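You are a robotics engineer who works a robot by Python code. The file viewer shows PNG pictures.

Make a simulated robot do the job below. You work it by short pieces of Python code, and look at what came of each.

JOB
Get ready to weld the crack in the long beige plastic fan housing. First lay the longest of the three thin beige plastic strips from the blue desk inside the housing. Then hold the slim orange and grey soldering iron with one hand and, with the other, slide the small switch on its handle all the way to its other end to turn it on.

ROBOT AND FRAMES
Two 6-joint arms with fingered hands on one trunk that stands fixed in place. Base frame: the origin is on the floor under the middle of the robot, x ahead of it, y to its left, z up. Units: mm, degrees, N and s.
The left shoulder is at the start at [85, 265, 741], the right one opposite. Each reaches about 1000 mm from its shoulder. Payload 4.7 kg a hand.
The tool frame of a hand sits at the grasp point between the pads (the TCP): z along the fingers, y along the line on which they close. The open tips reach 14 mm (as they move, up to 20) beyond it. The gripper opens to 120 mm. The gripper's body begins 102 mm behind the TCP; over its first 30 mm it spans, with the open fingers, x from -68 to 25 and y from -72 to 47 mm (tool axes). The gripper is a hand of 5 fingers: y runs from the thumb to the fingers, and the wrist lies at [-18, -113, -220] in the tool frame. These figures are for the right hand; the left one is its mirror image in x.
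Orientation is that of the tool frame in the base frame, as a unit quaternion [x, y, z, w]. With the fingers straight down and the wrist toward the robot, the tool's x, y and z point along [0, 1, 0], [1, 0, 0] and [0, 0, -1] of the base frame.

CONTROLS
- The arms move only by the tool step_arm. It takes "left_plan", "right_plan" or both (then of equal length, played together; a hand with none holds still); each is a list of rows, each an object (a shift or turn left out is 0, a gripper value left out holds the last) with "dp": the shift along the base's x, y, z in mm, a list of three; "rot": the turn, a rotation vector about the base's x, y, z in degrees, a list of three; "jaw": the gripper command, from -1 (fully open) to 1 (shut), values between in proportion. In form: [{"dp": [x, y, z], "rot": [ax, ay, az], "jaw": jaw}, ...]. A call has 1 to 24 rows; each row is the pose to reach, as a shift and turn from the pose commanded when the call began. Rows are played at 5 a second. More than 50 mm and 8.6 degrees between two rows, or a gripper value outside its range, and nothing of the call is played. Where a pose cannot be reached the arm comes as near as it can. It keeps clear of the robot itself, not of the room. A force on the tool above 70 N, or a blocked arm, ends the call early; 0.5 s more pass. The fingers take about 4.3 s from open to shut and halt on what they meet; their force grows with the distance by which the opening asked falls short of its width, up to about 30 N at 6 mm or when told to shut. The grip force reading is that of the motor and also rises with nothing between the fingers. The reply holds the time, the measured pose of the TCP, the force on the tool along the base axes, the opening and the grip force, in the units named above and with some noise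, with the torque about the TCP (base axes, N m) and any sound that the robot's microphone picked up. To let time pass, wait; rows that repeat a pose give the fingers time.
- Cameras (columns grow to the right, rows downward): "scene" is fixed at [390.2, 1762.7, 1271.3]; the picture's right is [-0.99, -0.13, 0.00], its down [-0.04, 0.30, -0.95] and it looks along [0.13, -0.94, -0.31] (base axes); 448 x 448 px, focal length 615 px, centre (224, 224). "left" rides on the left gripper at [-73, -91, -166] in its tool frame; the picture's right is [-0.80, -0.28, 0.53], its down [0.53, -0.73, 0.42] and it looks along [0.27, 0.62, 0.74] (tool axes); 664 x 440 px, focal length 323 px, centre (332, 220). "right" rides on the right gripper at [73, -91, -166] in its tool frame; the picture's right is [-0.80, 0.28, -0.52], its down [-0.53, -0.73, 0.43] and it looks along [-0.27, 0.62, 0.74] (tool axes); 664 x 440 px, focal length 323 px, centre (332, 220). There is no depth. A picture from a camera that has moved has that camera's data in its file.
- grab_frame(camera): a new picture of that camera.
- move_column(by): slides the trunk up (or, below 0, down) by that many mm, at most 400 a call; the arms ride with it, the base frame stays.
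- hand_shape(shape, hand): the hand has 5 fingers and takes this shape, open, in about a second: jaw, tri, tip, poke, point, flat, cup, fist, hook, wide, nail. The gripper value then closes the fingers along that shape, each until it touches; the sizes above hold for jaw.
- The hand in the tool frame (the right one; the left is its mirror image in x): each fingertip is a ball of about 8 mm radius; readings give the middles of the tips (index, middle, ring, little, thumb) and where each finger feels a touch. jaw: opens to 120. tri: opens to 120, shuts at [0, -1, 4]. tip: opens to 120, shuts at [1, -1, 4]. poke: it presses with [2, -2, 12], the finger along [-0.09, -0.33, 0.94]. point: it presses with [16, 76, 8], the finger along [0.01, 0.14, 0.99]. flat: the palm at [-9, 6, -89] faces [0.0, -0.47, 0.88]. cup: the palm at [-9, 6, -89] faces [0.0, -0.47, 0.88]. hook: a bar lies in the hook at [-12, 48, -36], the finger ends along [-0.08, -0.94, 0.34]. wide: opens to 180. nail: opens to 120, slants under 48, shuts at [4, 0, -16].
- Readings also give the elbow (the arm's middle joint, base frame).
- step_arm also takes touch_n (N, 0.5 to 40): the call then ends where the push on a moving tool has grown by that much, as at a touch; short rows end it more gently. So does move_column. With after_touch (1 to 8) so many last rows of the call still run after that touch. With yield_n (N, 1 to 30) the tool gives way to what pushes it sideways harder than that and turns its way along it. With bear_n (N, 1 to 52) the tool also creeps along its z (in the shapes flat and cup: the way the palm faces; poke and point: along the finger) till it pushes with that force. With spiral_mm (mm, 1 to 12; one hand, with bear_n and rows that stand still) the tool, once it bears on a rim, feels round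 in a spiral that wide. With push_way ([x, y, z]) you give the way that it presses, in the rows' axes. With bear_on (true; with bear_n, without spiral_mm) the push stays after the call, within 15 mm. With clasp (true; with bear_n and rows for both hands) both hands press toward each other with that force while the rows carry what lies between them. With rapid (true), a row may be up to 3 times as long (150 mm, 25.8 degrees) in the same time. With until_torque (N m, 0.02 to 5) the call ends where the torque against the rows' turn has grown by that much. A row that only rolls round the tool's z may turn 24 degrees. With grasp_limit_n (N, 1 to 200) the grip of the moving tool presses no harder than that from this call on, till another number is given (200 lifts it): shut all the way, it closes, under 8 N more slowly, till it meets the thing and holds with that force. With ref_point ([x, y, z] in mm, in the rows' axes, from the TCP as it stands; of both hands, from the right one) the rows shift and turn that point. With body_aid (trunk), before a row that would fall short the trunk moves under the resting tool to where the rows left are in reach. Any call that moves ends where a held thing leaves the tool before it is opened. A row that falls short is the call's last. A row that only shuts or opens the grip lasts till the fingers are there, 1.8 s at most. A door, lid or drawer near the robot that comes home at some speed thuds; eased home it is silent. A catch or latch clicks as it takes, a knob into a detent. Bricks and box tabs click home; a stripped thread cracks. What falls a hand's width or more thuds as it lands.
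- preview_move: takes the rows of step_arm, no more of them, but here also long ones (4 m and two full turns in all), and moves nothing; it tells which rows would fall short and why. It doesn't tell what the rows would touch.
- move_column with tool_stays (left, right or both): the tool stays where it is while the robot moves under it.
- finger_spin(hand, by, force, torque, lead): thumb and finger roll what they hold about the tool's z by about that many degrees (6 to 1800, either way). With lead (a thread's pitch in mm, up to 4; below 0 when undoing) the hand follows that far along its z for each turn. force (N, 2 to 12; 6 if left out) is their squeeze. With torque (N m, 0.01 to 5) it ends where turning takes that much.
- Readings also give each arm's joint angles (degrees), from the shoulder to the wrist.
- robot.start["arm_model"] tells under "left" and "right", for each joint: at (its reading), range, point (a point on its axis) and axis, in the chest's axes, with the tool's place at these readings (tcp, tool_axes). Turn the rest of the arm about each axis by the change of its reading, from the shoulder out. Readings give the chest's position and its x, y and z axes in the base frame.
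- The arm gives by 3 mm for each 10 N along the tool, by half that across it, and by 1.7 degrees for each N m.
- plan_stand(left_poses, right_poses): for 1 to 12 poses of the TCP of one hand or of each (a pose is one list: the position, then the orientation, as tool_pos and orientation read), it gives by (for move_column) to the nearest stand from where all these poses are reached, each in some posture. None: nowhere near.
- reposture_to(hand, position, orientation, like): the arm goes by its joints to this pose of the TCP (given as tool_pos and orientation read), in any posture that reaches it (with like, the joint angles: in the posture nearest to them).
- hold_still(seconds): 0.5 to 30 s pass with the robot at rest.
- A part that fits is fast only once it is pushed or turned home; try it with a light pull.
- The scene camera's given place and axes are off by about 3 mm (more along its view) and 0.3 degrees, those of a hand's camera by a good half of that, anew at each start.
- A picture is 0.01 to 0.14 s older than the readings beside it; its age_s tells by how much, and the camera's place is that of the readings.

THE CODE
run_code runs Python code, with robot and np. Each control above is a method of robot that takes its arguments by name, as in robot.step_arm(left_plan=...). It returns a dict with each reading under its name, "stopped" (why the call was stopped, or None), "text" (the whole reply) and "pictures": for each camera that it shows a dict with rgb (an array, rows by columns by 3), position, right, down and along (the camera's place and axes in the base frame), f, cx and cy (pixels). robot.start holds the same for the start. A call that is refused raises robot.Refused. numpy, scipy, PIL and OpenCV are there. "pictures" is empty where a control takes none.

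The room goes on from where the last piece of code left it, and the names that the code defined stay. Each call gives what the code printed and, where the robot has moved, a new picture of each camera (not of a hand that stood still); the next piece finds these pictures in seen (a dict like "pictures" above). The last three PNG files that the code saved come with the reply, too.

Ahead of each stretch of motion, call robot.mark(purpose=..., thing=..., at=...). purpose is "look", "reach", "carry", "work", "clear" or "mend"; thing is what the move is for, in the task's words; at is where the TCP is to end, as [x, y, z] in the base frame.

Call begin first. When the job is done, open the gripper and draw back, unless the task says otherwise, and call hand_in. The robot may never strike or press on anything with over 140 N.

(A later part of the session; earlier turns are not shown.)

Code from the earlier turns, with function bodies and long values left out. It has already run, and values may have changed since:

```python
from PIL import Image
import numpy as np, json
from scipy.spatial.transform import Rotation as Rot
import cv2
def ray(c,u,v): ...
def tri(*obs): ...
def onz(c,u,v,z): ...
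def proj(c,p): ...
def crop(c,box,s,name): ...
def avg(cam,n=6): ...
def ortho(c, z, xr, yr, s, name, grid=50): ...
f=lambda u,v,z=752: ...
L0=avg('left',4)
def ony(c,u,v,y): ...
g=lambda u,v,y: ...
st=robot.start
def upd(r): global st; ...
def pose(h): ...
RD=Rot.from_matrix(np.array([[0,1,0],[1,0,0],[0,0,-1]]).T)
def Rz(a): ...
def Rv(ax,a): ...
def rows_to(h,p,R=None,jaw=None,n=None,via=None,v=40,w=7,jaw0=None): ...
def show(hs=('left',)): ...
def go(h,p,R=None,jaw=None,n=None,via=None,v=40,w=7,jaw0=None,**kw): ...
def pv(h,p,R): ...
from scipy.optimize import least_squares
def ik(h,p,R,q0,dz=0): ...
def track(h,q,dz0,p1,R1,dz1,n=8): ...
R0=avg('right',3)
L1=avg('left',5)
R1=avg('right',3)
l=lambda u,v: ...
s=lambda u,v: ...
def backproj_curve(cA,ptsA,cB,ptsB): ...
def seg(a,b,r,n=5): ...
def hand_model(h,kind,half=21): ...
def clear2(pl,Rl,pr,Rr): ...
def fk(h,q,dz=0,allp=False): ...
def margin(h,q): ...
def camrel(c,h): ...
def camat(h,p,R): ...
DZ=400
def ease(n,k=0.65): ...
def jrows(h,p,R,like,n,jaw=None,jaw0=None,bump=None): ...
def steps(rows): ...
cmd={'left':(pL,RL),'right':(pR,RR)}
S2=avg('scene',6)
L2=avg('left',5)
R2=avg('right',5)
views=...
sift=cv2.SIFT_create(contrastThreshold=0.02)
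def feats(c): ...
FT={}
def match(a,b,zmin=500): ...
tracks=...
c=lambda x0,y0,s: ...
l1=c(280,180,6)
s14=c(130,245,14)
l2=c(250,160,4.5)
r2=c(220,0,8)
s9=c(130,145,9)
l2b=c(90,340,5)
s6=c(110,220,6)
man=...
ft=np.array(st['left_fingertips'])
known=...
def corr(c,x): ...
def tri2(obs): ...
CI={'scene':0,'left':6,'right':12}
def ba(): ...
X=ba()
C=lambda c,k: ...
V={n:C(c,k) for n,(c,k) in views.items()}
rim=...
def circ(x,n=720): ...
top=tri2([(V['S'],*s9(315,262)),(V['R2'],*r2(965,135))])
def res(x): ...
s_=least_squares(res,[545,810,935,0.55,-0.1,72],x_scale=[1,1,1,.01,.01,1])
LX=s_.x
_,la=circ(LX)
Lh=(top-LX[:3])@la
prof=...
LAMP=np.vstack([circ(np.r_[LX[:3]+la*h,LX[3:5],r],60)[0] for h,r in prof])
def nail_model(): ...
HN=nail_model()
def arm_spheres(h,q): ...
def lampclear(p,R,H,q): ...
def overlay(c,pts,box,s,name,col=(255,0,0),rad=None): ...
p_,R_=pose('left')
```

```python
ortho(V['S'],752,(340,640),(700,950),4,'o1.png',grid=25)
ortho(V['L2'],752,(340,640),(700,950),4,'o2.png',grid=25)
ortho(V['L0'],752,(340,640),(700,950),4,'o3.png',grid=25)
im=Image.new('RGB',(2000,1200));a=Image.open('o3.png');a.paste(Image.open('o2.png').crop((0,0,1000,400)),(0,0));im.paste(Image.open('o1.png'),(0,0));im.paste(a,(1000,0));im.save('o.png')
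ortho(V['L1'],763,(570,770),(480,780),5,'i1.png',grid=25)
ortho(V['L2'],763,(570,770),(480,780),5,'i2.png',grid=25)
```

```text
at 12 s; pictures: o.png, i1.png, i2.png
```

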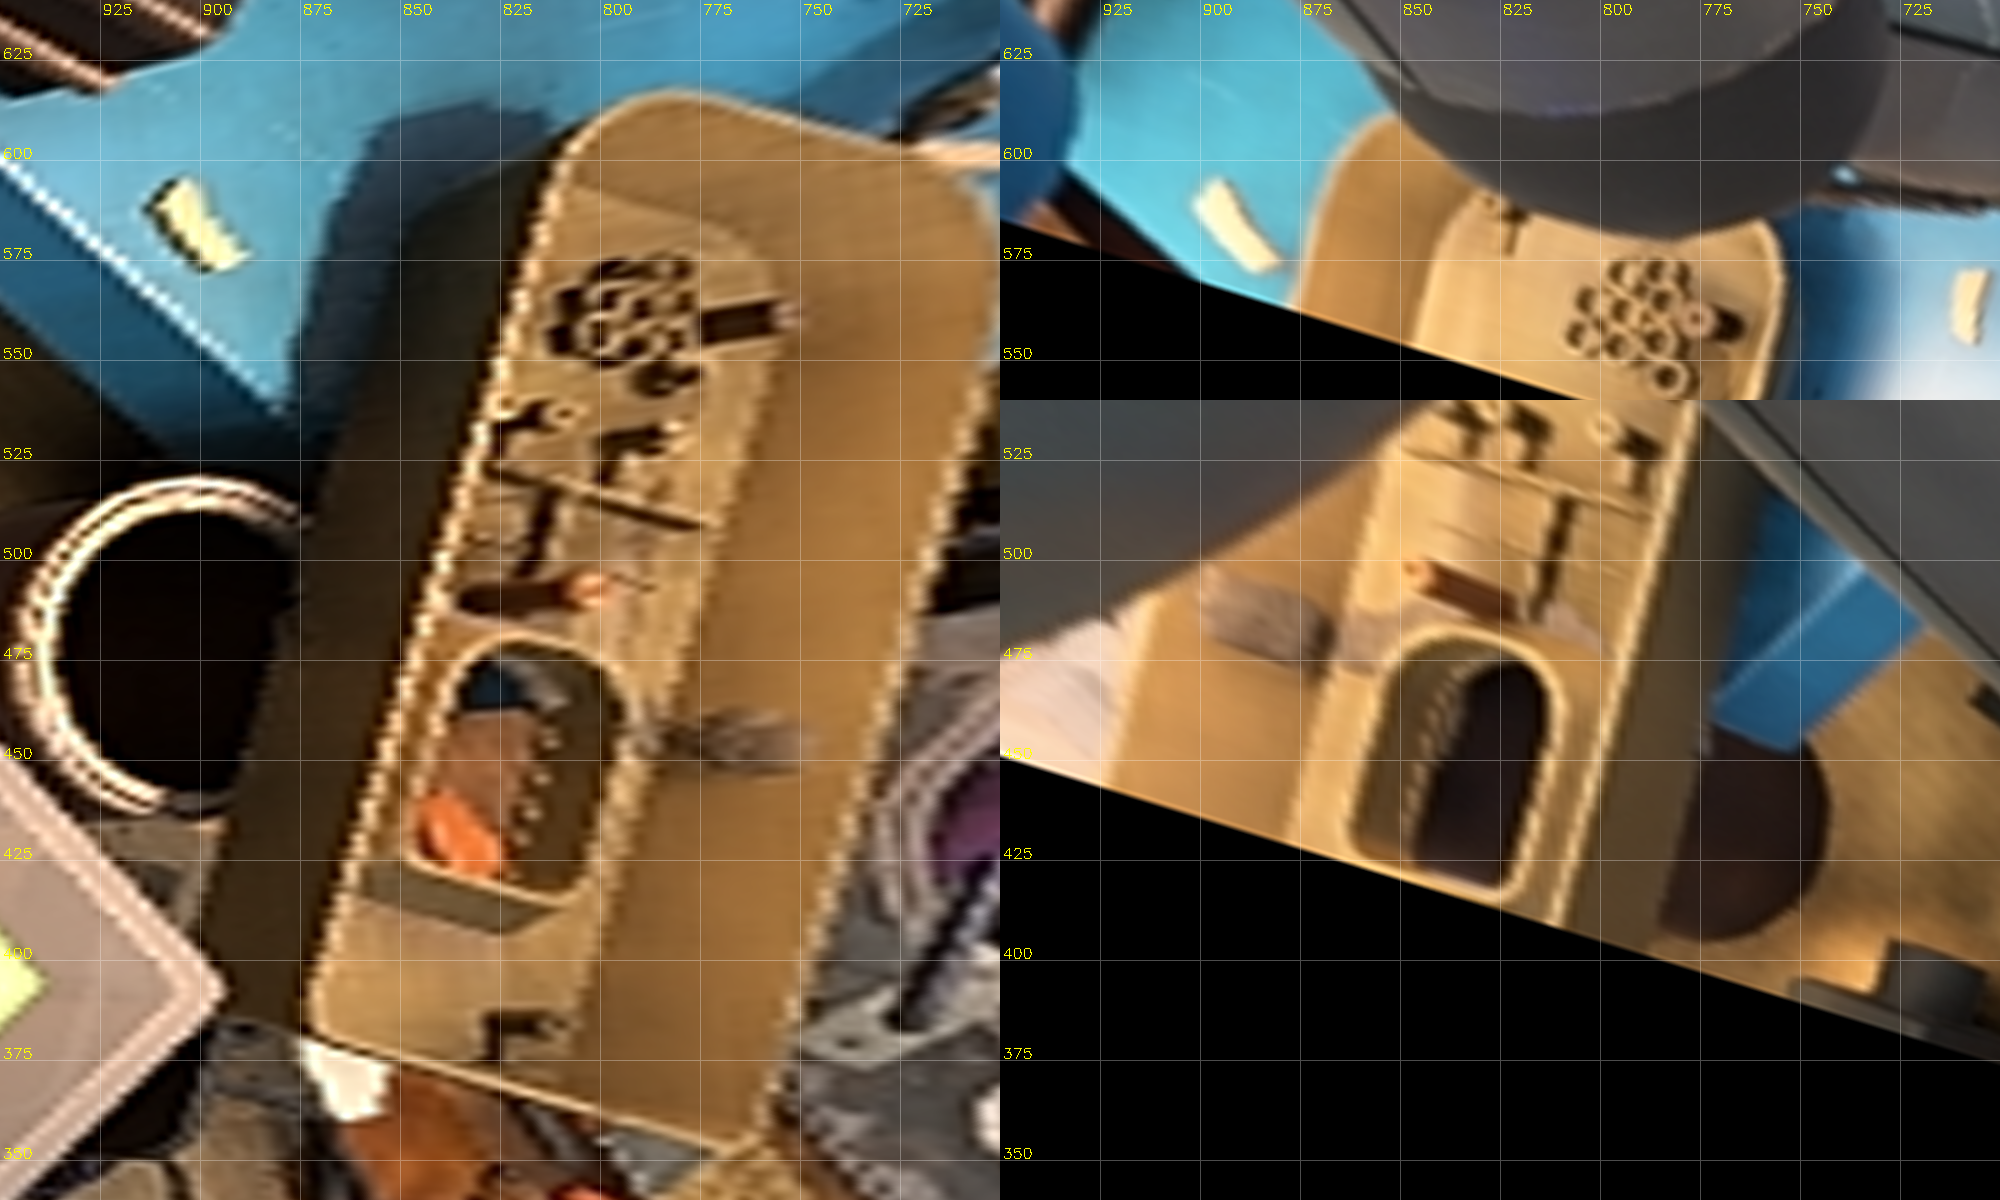

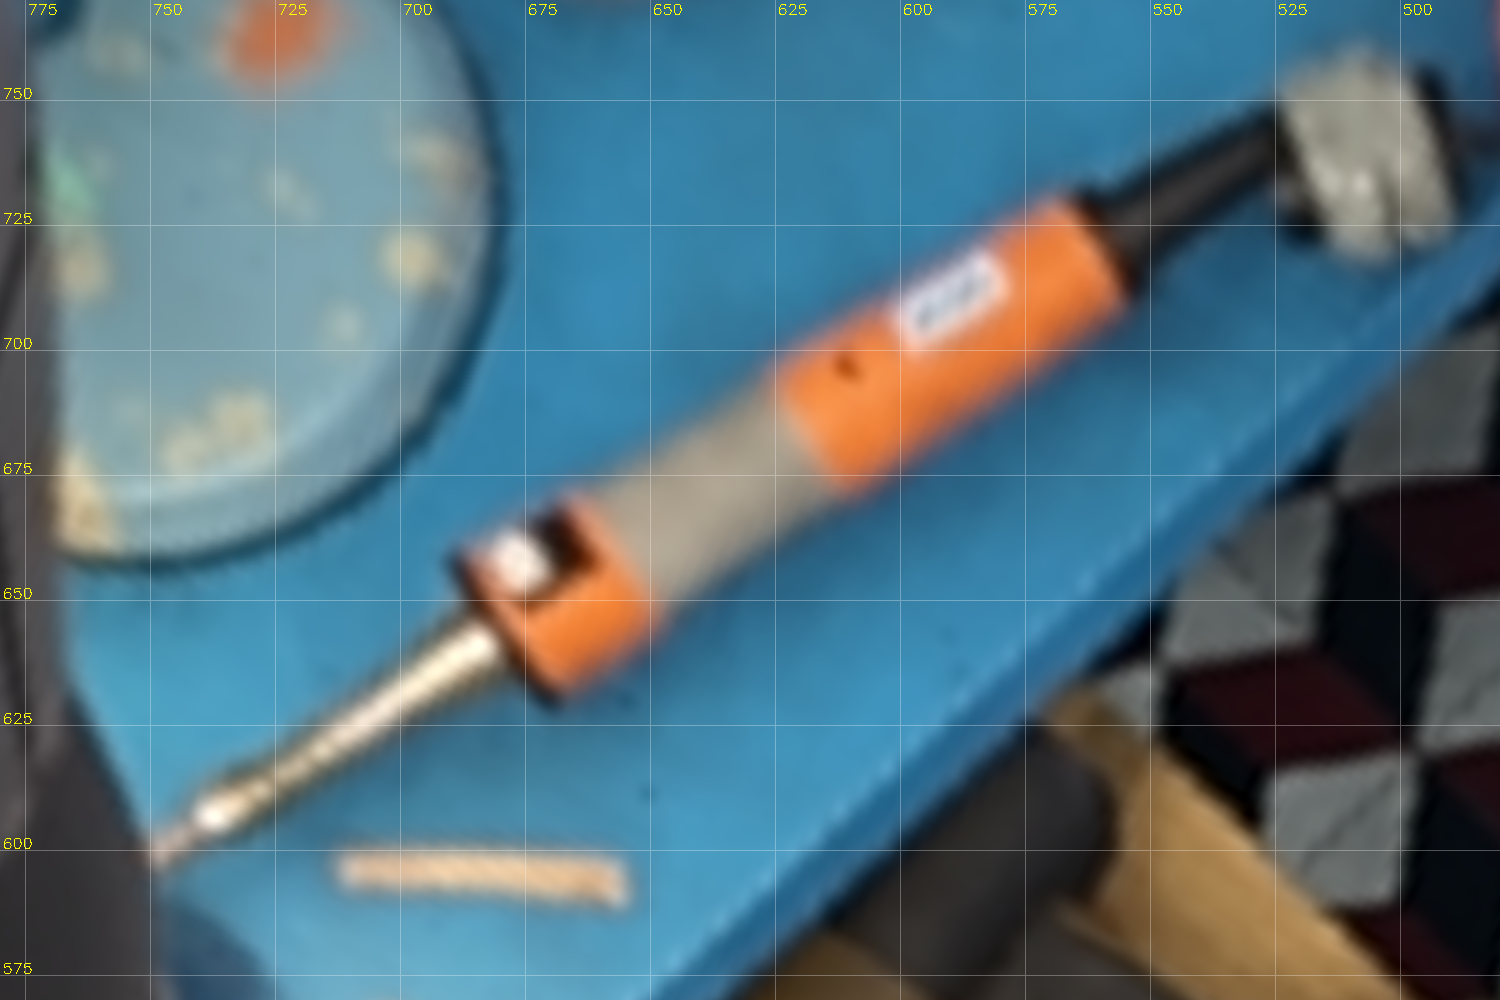

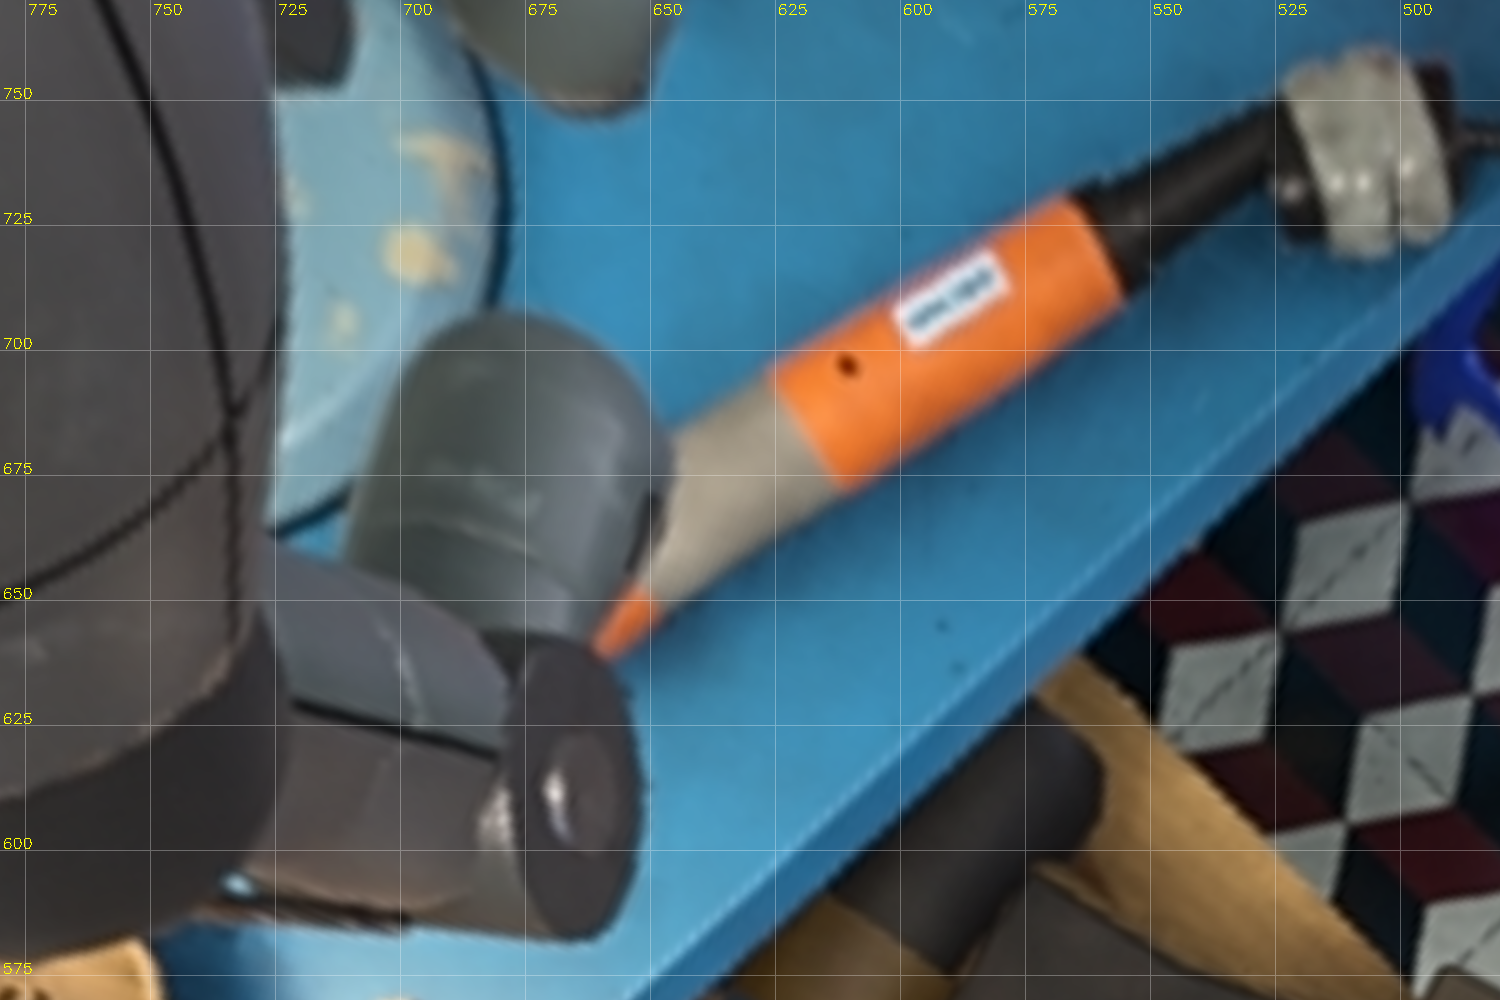

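```python
IC=np.array([644,679,763.]);IU=np.array([644-721,679-561,0.]);IU/=np.linalg.norm(IU);IS=np.array([IU[1],-IU[0],0]);print(IU,np.degrees(np.arctan2(IS[1],IS[0])))
def iron_pts():
    P_=[];t=np.linspace(0,2*np.pi,48,endpoint=False)
    for u in np.arange(-141,90,1.5):
        r=np.interp(u,[-141,-70,-45,-26,0,0.1,20,85,90],[12.5,13.5,12.5,14.5,16.5,8,4.5,4,1]);P_.append(IC+IU*u+r*(np.outer(np.cos(t),IS)+np.outer(np.sin(t),[0,0,1])))
    return np.vstack(P_)
IRON=iron_pts()
from scipy.spatial import cKDTree
def clr(p,R,H,pts):
    S=R.apply(H[:,:3])+p;D=cKDTree(pts).query(S)[0]-H[:,3];i=D.argmin();return round(float(D.min()),1),H[i,:3].round().tolist()
NP=np.array([-3.5,0,-16.])  # middle between the tip balls
def pinch(g,yaw,lean,h=9):
    R=Rz(yaw)*Rv([1,0,0],lean)*RD;return np.array([g[0],g[1],g[2]+h])-R.apply(NP),R
for gy in (671,675):
  for yaw,lean in [(-15,20),(-20,15),(-20,20),(-25,10),(-25,15),(-30,10),(-30,15),(-35,15)]:
    p,R=pinch([600.7,gy-2,748],yaw,lean);q,e=ik('left',p,R,[10,63,0,81,66,-58,-6],DZ)
    print(gy,yaw,lean,q.round(),'lamp',lampclear(p,R,HN,q),'iron',clr(p,R,HN,IRON))
p,R=pinch([585,655,820],-28,14);q,e=ik('left',p,R,[10,63,0,81,66,-58,-6],DZ);print(p,q)
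print(proj(camat('left',p,R),np.array([[599.6,661.5,750],[602.7,717.7,750],[649,670,782]])))
qa=np.array(st['left_joint angles'])
for t in np.linspace(0,1,9):
    qq=qa+(q-qa)*t;pp,RR_=fk('left',qq,DZ);print(pp.round(),lampclear(pp,RR_,HN,qq))
crop(L2,(295,215,375,345),10,'l1.png')
```

```text
[-0.54648426  0.83746938  0.        ] 33.12615089762642
671 -15 20 [  8.  60.   0.  89.  51. -57. -18.] lamp (56.7, [50.0, -60.0, -148.0]) iron (-6.3, [-4.0, 42.0, -28.0])
671 -20 15 [ 10.  61.   0.  84.  63. -57. -28.] lamp (41.4, [50.0, -60.0, -148.0]) iron (-3.8, [-4.0, 42.0, -28.0])
671 -20 20 [  8.  61.   0.  88.  56. -56. -25.] lamp (52.0, [50.0, -60.0, -148.0]) iron (-3.4, [-4.0, 38.0, -21.0])
671 -25 10 [ 12.  61.   0.  78.  73. -60. -38.] lamp (18.3, 'arm') iron (-2.0, [33.0, 36.0, -40.0])
671 -25 15 [ 10.  61.   0.  82.  68. -57. -36.] lamp (35.3, 'arm') iron (-0.8, [-4.0, 38.0, -21.0])
671 -30 10 [ 13.  61.   0.  76.  77. -62. -46.] lamp (8.6, 'arm') iron (-2.2, [33.0, 36.0, -40.0])
671 -30 15 [ 11.  62.   0.  80.  73. -58. -43.] lamp (25.4, 'arm') iron (0.4, [33.0, 36.0, -40.0])
671 -35 15 [ 12.  62.   0.  78.  77. -59. -51.] lamp (15.5, 'arm') iron (-0.1, [33.0, 25.0, -39.0])
675 -15 20 [  9.  60.   0.  89.  52. -57. -18.] lamp (52.9, [50.0, -60.0, -148.0]) iron (-8.3, [-4.0, 42.0, -28.0])
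675 -20 15 [ 10.  61.   0.  84.  64. -57. -28.] lamp (37.7, [50.0, -60.0, -148.0]) iron (-6.1, [-4.0, 38.0, -21.0])
675 -20 20 [  8.  61.   0.  87.  57. -55. -26.] lamp (48.2, [50.0, -60.0, -148.0]) iron (-5.8, [-4.0, 38.0, -21.0])
675 -25 10 [ 12.  62.   0.  78.  74. -60. -39.] lamp (14.7, 'arm') iron (-3.6, [-4.0, 38.0, -21.0])
675 -25 15 [ 10.  62.   0.  82.  69. -57. -36.] lamp (31.7, 'arm') iron (-3.2, [-4.0, 38.0, -21.0])
675 -30 10 [ 13.  62.   0.  75.  78. -62. -46.] lamp (5.0, 'arm') iron (-1.9, [33.0, 36.0, -40.0])
675 -30 15 [ 11.  62.   0.  79.  73. -58. -44.] lamp (21.9, 'arm') iron (-0.2, [-4.0, 38.0, -21.0])
675 -35 15 [ 12.  62.   0.  77.  78. -59. -52.] lamp (11.9, 'arm') iron (0.4, [33.0, 36.0, -40.0])
[588.41154908 661.41619065 814.32199501] [  8.93889606  69.8375102    0.          89.57398084  75.79689264
 -59.59369291 -31.64793629]
[[387.62628069 292.61984756]
 [352.41172351 351.86117031]
 [319.13572816 264.80733621]]
[ 555.  552. 1026.] (159.5, [55.0, 36.0, -40.0])
[ 553.  588. 1022.] (128.7, [55.0, 36.0, -40.0])
[ 552.  620. 1010.] (99.9, [55.0, 36.0, -40.0])
[551. 647. 991.] (74.9, [55.0, 3.0, -36.0])
[552. 668. 965.] (50.5, [55.0, 3.0, -36.0])
[556. 681. 933.] (36.7, [55.0, 3.0, -36.0])
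[564. 685. 896.] (28.7, [55.0, 3.0, -36.0])
[574. 679. 856.] (45.8, [55.0, 3.0, -36.0])
[588. 661. 814.] (45.2, [50.0, -60.0, -148.0])
at 12 s; pictures: l1.png
```

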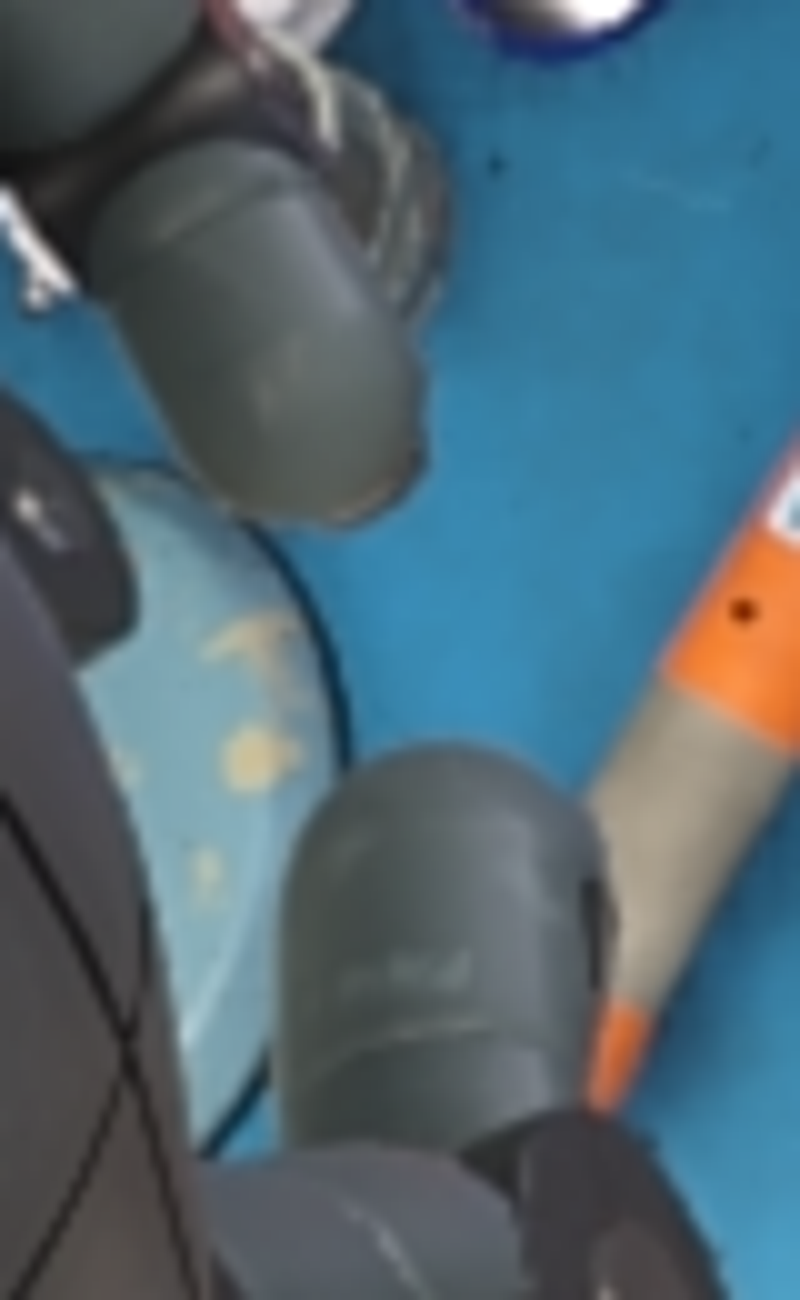

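```python
def nail_model():
    S=[]
    for x in (-10,10,30,50): S+=seg((x,33,-98),(x,-60,-148),17,7)
    S+=seg((18,-75,-168),(18,-113,-220),36,3)+[(-73,-91,-166,25)]
    S+=seg((-4,18,-16),(-4,38,-21),9,4)+seg((-4,38,-21),(-6,55,-47),9,5)+seg((-6,55,-47),(-10,35,-98),10,5)
    for a,b in [((12,38,-39),(11,7,-38)),((33,35,-43),(31,3,-44)),((54,24,-55),(47,1,-58))]: S+=seg((a[0],35,-98),a,10,4)+seg(a,b,9.5,4)
    S+=seg((-3,-18,-16),(-3,-42,-22),10,4)+seg((-3,-46,-24),(-3,-54,-62),12,4)+seg((-3,-54,-62),(-3,-38,-115),18,4)
    return np.array(S,float)
HN=nail_model()
p,R=pinch([600.7,670,748],-32,16);q,e=ik('left',p,R,[10,63,0,81,66,-58,-6],DZ)
print('lamp',lampclear(p,R,HN,q),'iron',clr(p,R,HN,IRON))
STR=np.array([[599.6,661.5,750],[602,690,750],[602.7,717.7,750]])
im=np.ascontiguousarray(cv2.resize(L2['rgb'],None,fx=2,fy=2))
for i,g_ in enumerate([[595,625,830],[590,640,820],[595,650,815],[570,640,820],[560,650,810],[595,635,850]]):
    p,R=pinch(g_,-32,16);q,e=ik('left',p,R,[10,63,0,81,66,-58,-6],DZ)
    uv=proj(C(camat('left',p,R),'left'),STR)*2
    cv2.polylines(im,[uv.astype(np.int32)],False,(255,255,0),2);cv2.putText(im,str(i),tuple(uv[0].astype(int).tolist()),0,0.6,(255,0,0),2)
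    print(i,g_,q.round(),min(lampclear(*fk('left',qa+(q-qa)*t,DZ),HN,qa+(q-qa)*t)[0] for t in np.linspace(0,1,15)))
Image.fromarray(im).save('l1.png')
```

```text
lamp (23.9, 'arm') iron (1.5, [12.0, 38.0, -39.0])
0 [595, 625, 830] [ 11.  68.   0.  93.  73. -62. -32.] 64.8
1 [590, 640, 820] [ 10.  69.   0.  91.  75. -60. -35.] 53.0
2 [595, 650, 815] [ 10.  68.   0.  89.  75. -60. -37.] 44.0
3 [570, 640, 820] [  5.  72.   0.  94.  77. -57. -33.] 56.6
4 [560, 650, 810] [  3.  72.   0.  93.  79. -55. -35.] 48.8
5 [595, 635, 850] [ 11.  71.   0.  92.  76. -62. -32.] 63.4
at 12 s; pictures: l1.png
```

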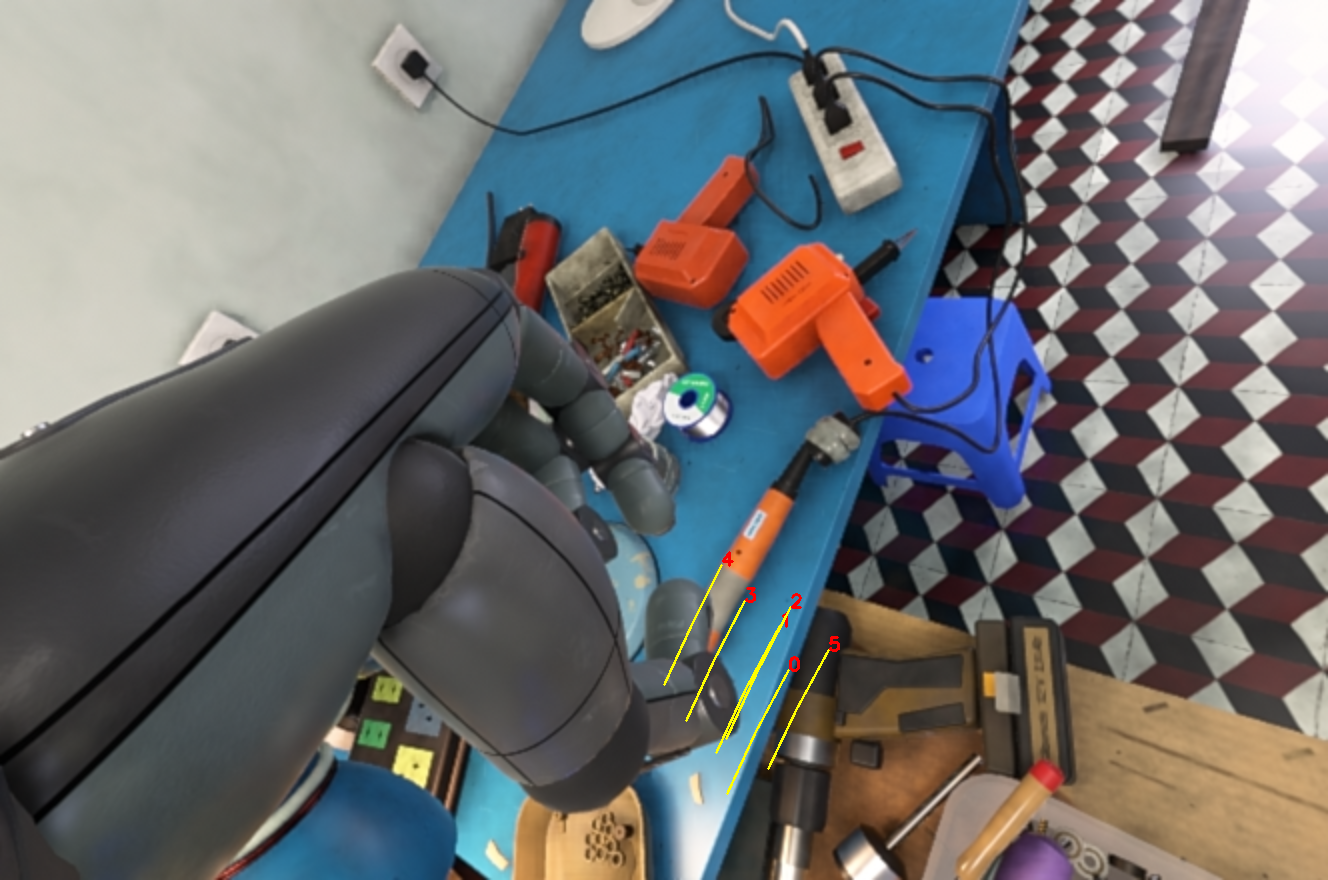

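```python
p,R=pinch([595,633,830],-32,16);q,e=ik('left',p,R,[10,63,0,81,66,-58,-6],DZ)
robot.mark(purpose='reach',thing='longest thin beige plastic strip',at=[605,677,743])
r=upd(robot.reposture_to(hand='left',position=p.tolist(),orientation=R.as_quat().tolist(),like=q.tolist()));print(r['text'])
cmd['left']=(p,R);print(p,R.as_quat())
S3=avg('scene',6);L3=avg('left',5);R3=avg('right',5)
crop(L3,(270,200,510,440),5,'l1.png')
crop(S3,(130,160,310,340),6,'s1.png')
ortho(C(L3,'left'),750,(540,720),(600,780),6,'o.png',grid=10)
```

```text
time_s: 17.0
left_tool_pos: [599.7, 639.2, 824.4]
left_orientation: [0.865, 0.482, 0.12, -0.068]
left_ft_force: [0.0, 0.4, -0.1]
left_ft_torque: [0.0, 0.01, 0.01]
left_width: 18.1
left_grasp_force: 0.0
left_shape: nail
left_fingertips: [[-4.1, 18.2, -15.8], [10.0, -4.6, -55.7], [30.1, -8.5, -66.3], [43.2, -9.2, -73.5], [-2.9, -18.3, -16.0]]
left_joint angles: [10.1, 69.5, 0.0, 93.1, 74.3, -60.9, -31.9]
left_elbow: [150.6, 664.7, 997.4]
right_tool_pos: [730.3, -50.4, 1061.2]
right_orientation: [-0.017, 0.983, 0.129, 0.129]
right_ft_force: [-0.2, 0.4, -0.3]
right_ft_torque: [0.01, -0.02, 0.0]
right_width: 119.6
right_grasp_force: 0.0
right_shape: jaw
right_fingertips: [[7.7, 67.6, 4.4], [-13.4, 68.1, 4.9], [-32.6, 69.5, -0.5], [-51.3, 66.8, -22.4], [-0.1, -68.1, 3.0]]
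right_joint angles: [65.2, 15.8, 0.0, 81.9, 69.9, -100.9, -48.4]
right_elbow: [490.6, -296.9, 1001.8]
trunk travel left (down, up): [-612.0, 328.0]
chest position: [4.7, 2.3, 1134.2]
chest axes: [[1.0, 0.0, -0.0044], [0.0, 1.0, -0.0021], [0.0044, 0.0021, 1.0]]
[599.11991753 639.59324629 824.58454361] [ 0.86610797  0.48009149  0.12172354 -0.06747246]
at 17 s; pictures: scene, left, l1.png, s1.png, o.png
```

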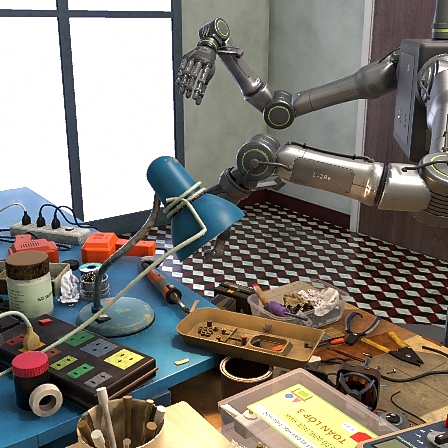

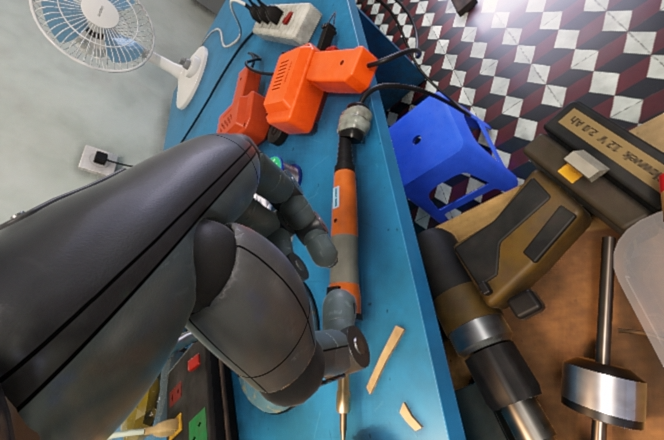

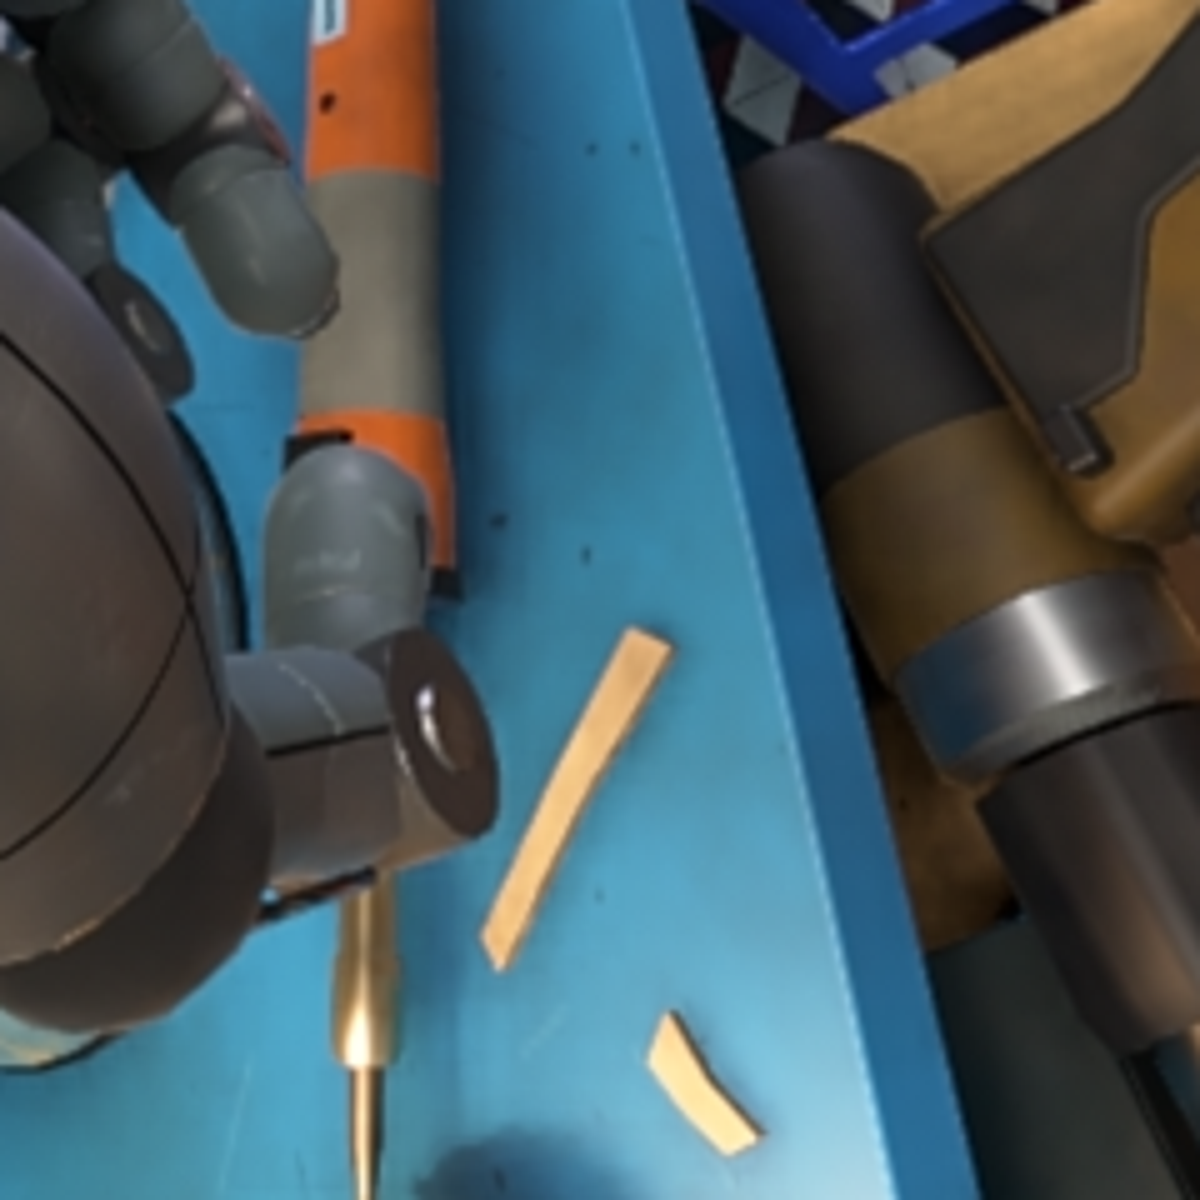

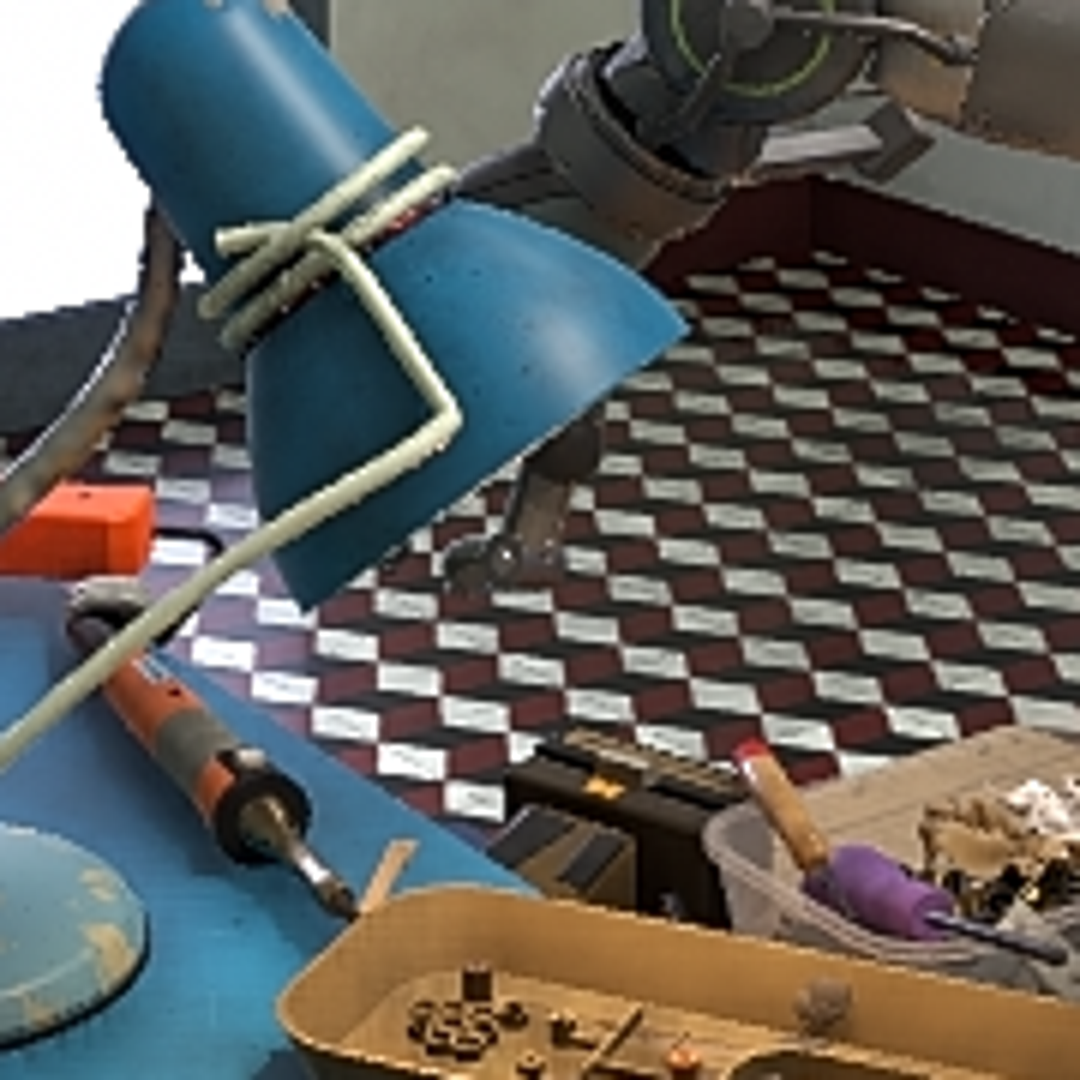

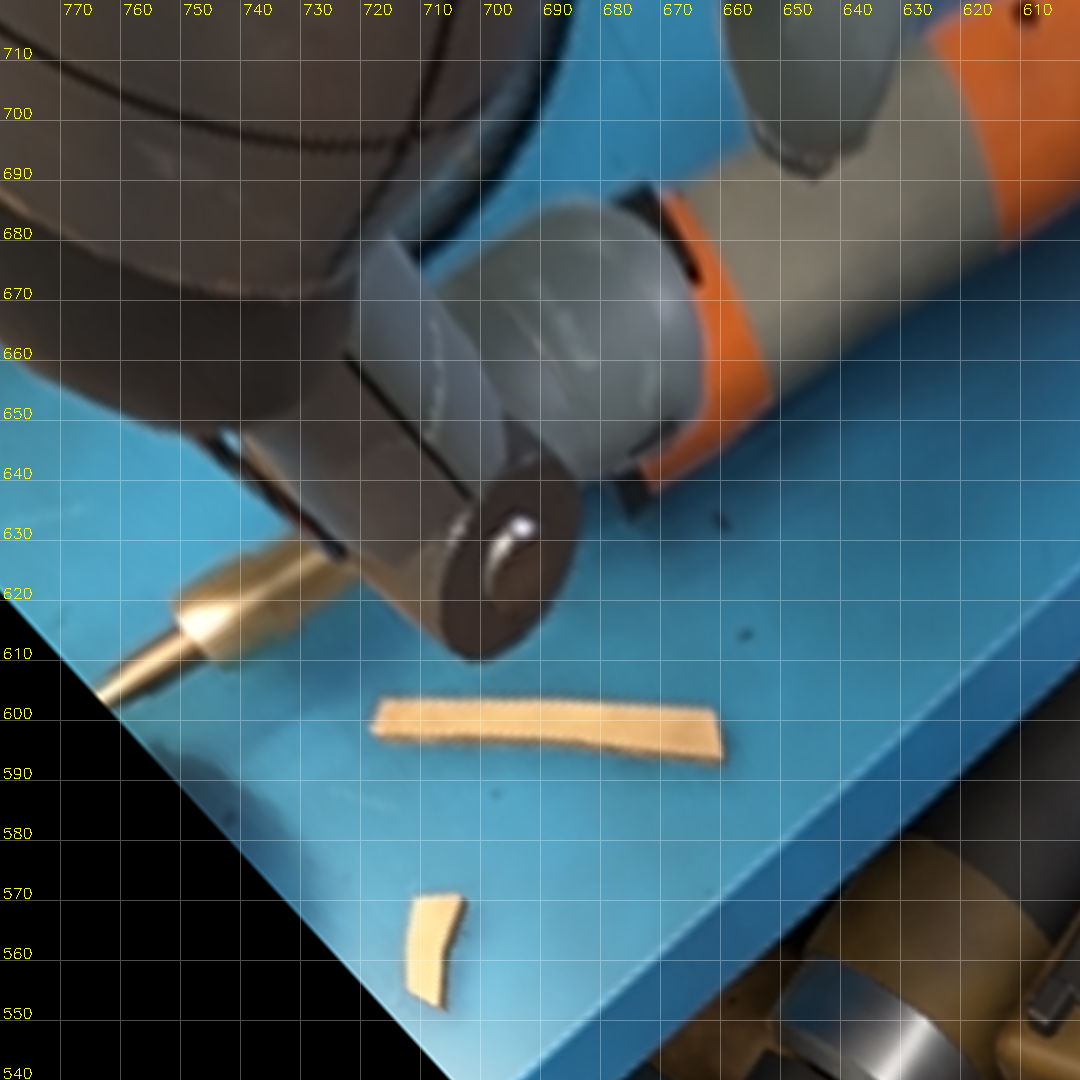

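```python
views['L3']=(L3,'left');l3=c(270,200,5)
for a,b in [('L0','L3'),('L2','L3'),('L1','L3')]:
    m=match(a,b);print(a,b,len(m));tracks+=m
man['screw']['L3']=l3(326,102);man['stripend']['L3']=l3(650,640);man['stripend2']['L3']=l3(491,952);man['small']['L3']=l3(697,1090)
man['dot1']={'L3':l3(591,149),'L2':l2(617,607)};man['dot2']={'L3':l3(635,149),'L2':l2(645,632)}
man['smallc1']={'L3':l3(669,1012),'L2':l2(447,1018)};man['smallc2']={'L3':l3(759,1137),'L2':l2(457,1087)}
X=ba()
V={n:C(c_,k) for n,(c_,k) in views.items()}
for k,t in man.items():
    p=tri2([(V[n],*uv) for n,uv in t.items()]);print(k,p.round(1),{n:(proj(V[n],p)-uv).round(1).tolist() for n,uv in t.items()})
for v,uv,p in known:print(v,(proj(V[v],p)-uv).round(1))
p_,R_=pose('left')
overlay(V['L3'],np.vstack([np.c_[IRON[::7],np.zeros(len(IRON[::7]))],np.c_[R_.apply(HN[32:50,:3])+p_,HN[32:50,3]]]),(260,150,440,440),4.5,'l1.png')
overlay(C(R3,'right'),np.c_[R_.apply(ft[[0,4]])+p_,[8.5,8.5]],(220,20,340,160),8,'r1.png')
```

```text
L0 L3 6
L2 L3 25
L1 L3 15
[[-4.73 -0.02 -1.52 -0.21 -0.12 -0.16]
 [-2.39  3.14 -0.52  0.35 -0.05 -0.03]
 [-1.39 -0.5   0.36  0.06 -0.23  0.3 ]] 0.16981023867299427
screw [690.  609.3 773.4] {'L1': [-0.0, -0.0], 'S': [0.1, 0.3], 'L2': [-0.2, 0.2], 'R2': [0.1, -0.0], 'L3': [0.0, -0.2]}
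label [702.9 588.7 773.5] {'L1': [-0.0, -0.3], 'S': [0.2, 0.3], 'L2': [-0.0, -0.1], 'R2': [-0.0, -0.3]}
gunhole [761.4 456.7 788.8] {'L1': [0.1, -0.2], 'S': [0.0, 0.0], 'L2': [0.1, -0.1], 'L0': [-0.1, 0.2]}
stripend [598.7 663.2 748.3] {'L1': [-0.2, -0.4], 'S': [0.5, 0.1], 'R2': [0.4, 0.2], 'L3': [0.0, -0.0]}
stripend2 [601.7 719.3 748.7] {'L1': [0.0, -0.1], 'R2': [-0.3, -0.0], 'L3': [-0.1, 0.0]}
small [563.6 711.  748.5] {'L1': [0.1, -0.1], 'L2': [0.3, 0.4], 'R2': [0.0, 0.3], 'L3': [-0.2, -0.0]}
knob [648.2 672.2 780.6] {'L1': [-0.2, -0.1], 'S': [-0.1, -0.1], 'R2': [-0.4, 0.0]}
spool [840.7 595.5 777.4] {'L1': [-0.2, 0.1], 'L2': [0.0, -0.1], 'S': [0.1, 0.1]}
stripB [583.5 896.3 746.9] {'L2': [0.1, 0.3], 'S': [-0.2, -0.1]}
post [557.6 771.7 759.9] {'L2': [0.1, 0.3], 'S': [-0.3, -0.1]}
stoolhole [1082.3  348.9  288.5] {'L1': [0.2, -0.1], 'L2': [0.0, 0.1], 'L0': [-0.2, 0.0], 'R0': [0.1, 0.1]}
dot1 [664.5 600.5 732.2] {'L3': [-2.4, 1.3], 'L2': [4.7, 0.6]}
dot2 [652.5 596.6 734.3] {'L3': [-1.7, 0.9], 'L2': [3.4, 0.5]}
smallc1 [573.3 707.  745.4] {'L3': [0.0, -0.0], 'L2': [-0.0, 0.0]}
smallc2 [554.6 710.6 745.7] {'L3': [0.1, -0.1], 'L2': [-0.2, 0.1]}
S [-0.5 -0.8]
S [ 0.2 -0. ]
L2 [-0.1 -5. ]
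L2 [ 1.2 -1.4]
at 17 s; pictures: l1.png, r1.png
```

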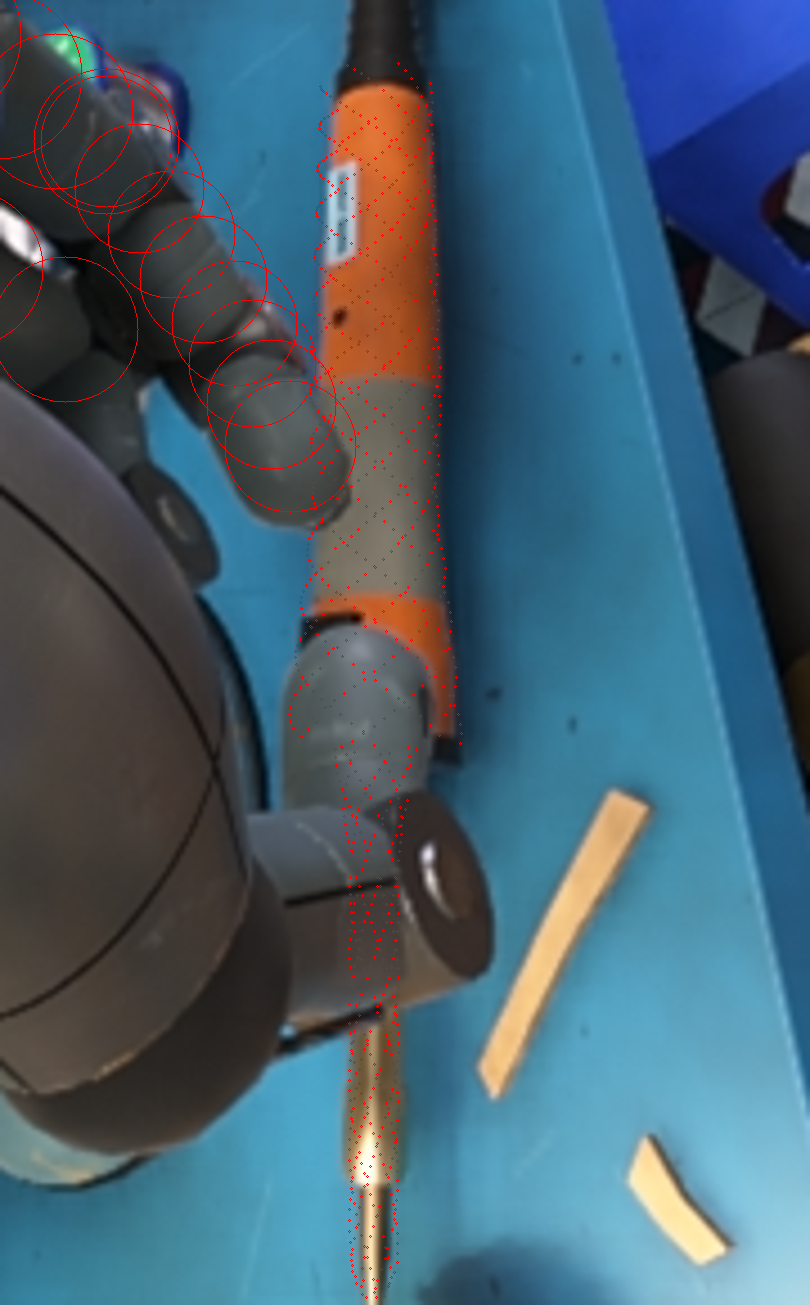

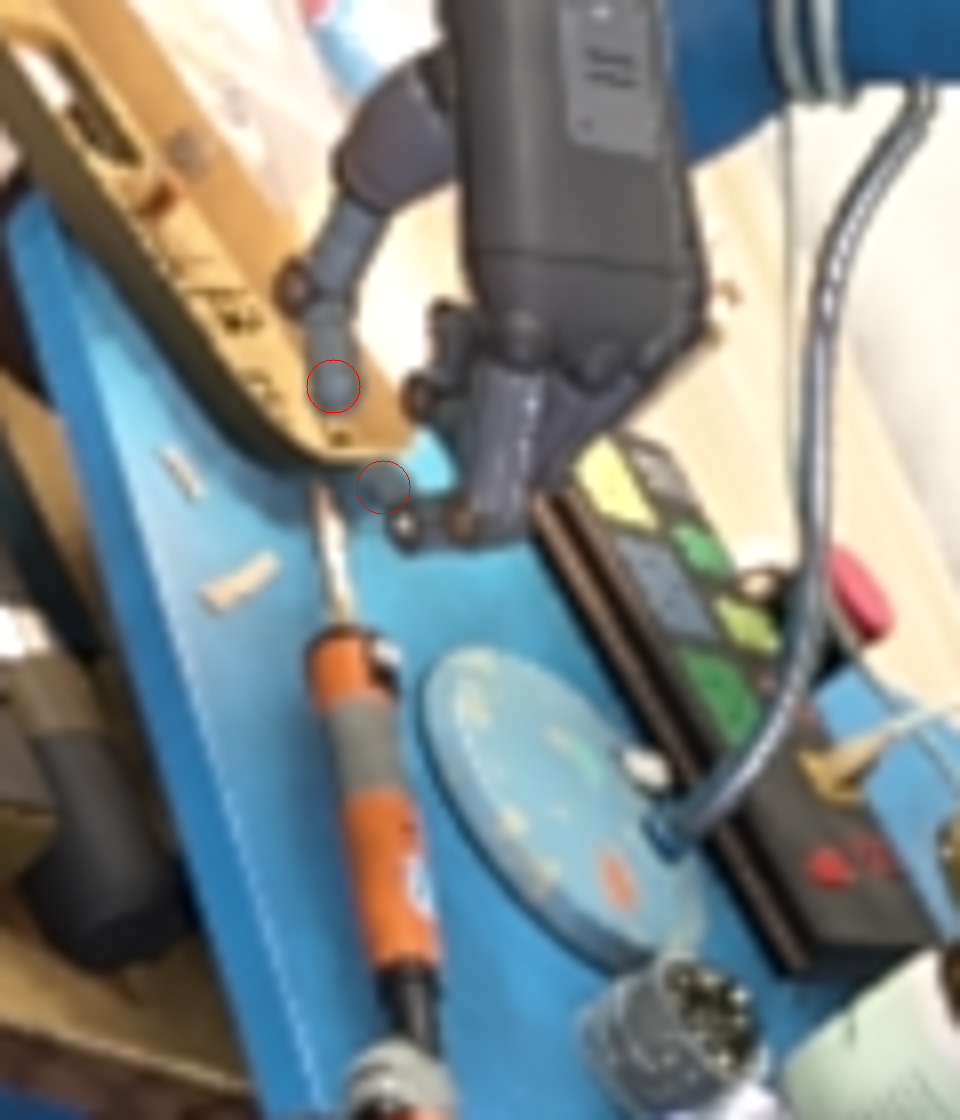

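```python
for k in ('dot1','dot2','smallc1','smallc2'):man.pop(k)
p,R=pinch([599,669.5,756.5],-32,16)
r=go('left',p,R,via=[p+[0,-4,35]],v=18)
L4=avg('left',5);S4=avg('scene',6);R4=avg('right',5)
p_,R_=pose('left');tips=R_.apply(ft[[0,4]])+p_
crop(L4,(270,190,420,340),8,'l1.png')
crop(S4,(140,250,240,330),11,'s1.png')
crop(R4,(225,50,305,130),12,'r1.png')
```

```text
time_s: 18.9
left_tool_pos: [602.0, 675.6, 752.8]
left_orientation: [0.865, 0.482, 0.12, -0.068]
left_ft_force: [1.3, -0.2, 0.2]
left_ft_torque: [0.0, -0.02, -0.02]
left_width: 18.1
left_grasp_force: 0.0
left_shape: nail
left_fingertips: [[-4.1, 18.2, -15.8], [10.0, -4.6, -55.7], [30.1, -8.5, -66.3], [43.2, -9.2, -73.5], [-2.9, -18.3, -16.0]]
left_joint angles: [9.8, 63.4, 0.0, 82.4, 74.4, -57.5, -44.0]
left_elbow: [156.7, 645.3, 954.4]
right_tool_pos: [730.2, -50.5, 1061.2]
right_orientation: [-0.017, 0.983, 0.129, 0.129]
right_ft_force: [0.4, -0.1, -0.7]
right_ft_torque: [0.0, -0.01, 0.0]
right_width: 119.6
right_grasp_force: 0.0
right_shape: jaw
right_fingertips: [[7.7, 67.6, 4.4], [-13.4, 68.1, 4.9], [-32.6, 69.5, -0.5], [-51.3, 66.8, -22.4], [-0.1, -68.1, 3.0]]
right_joint angles: [65.2, 15.8, 0.0, 82.0, 69.9, -100.9, -48.4]
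right_elbow: [490.6, -296.9, 1001.8]
left joints allow a turn about the tool's z of: [90.0, -150.0]
trunk travel left (down, up): [-612.0, 328.0]
chest position: [4.7, 2.4, 1134.2]
chest axes: [[1.0, 0.0, -0.0043], [0.0, 1.0, -0.0021], [0.0043, 0.0021, 1.0]]
at 19 s; pictures: scene, left, l1.png, s1.png, r1.png
```

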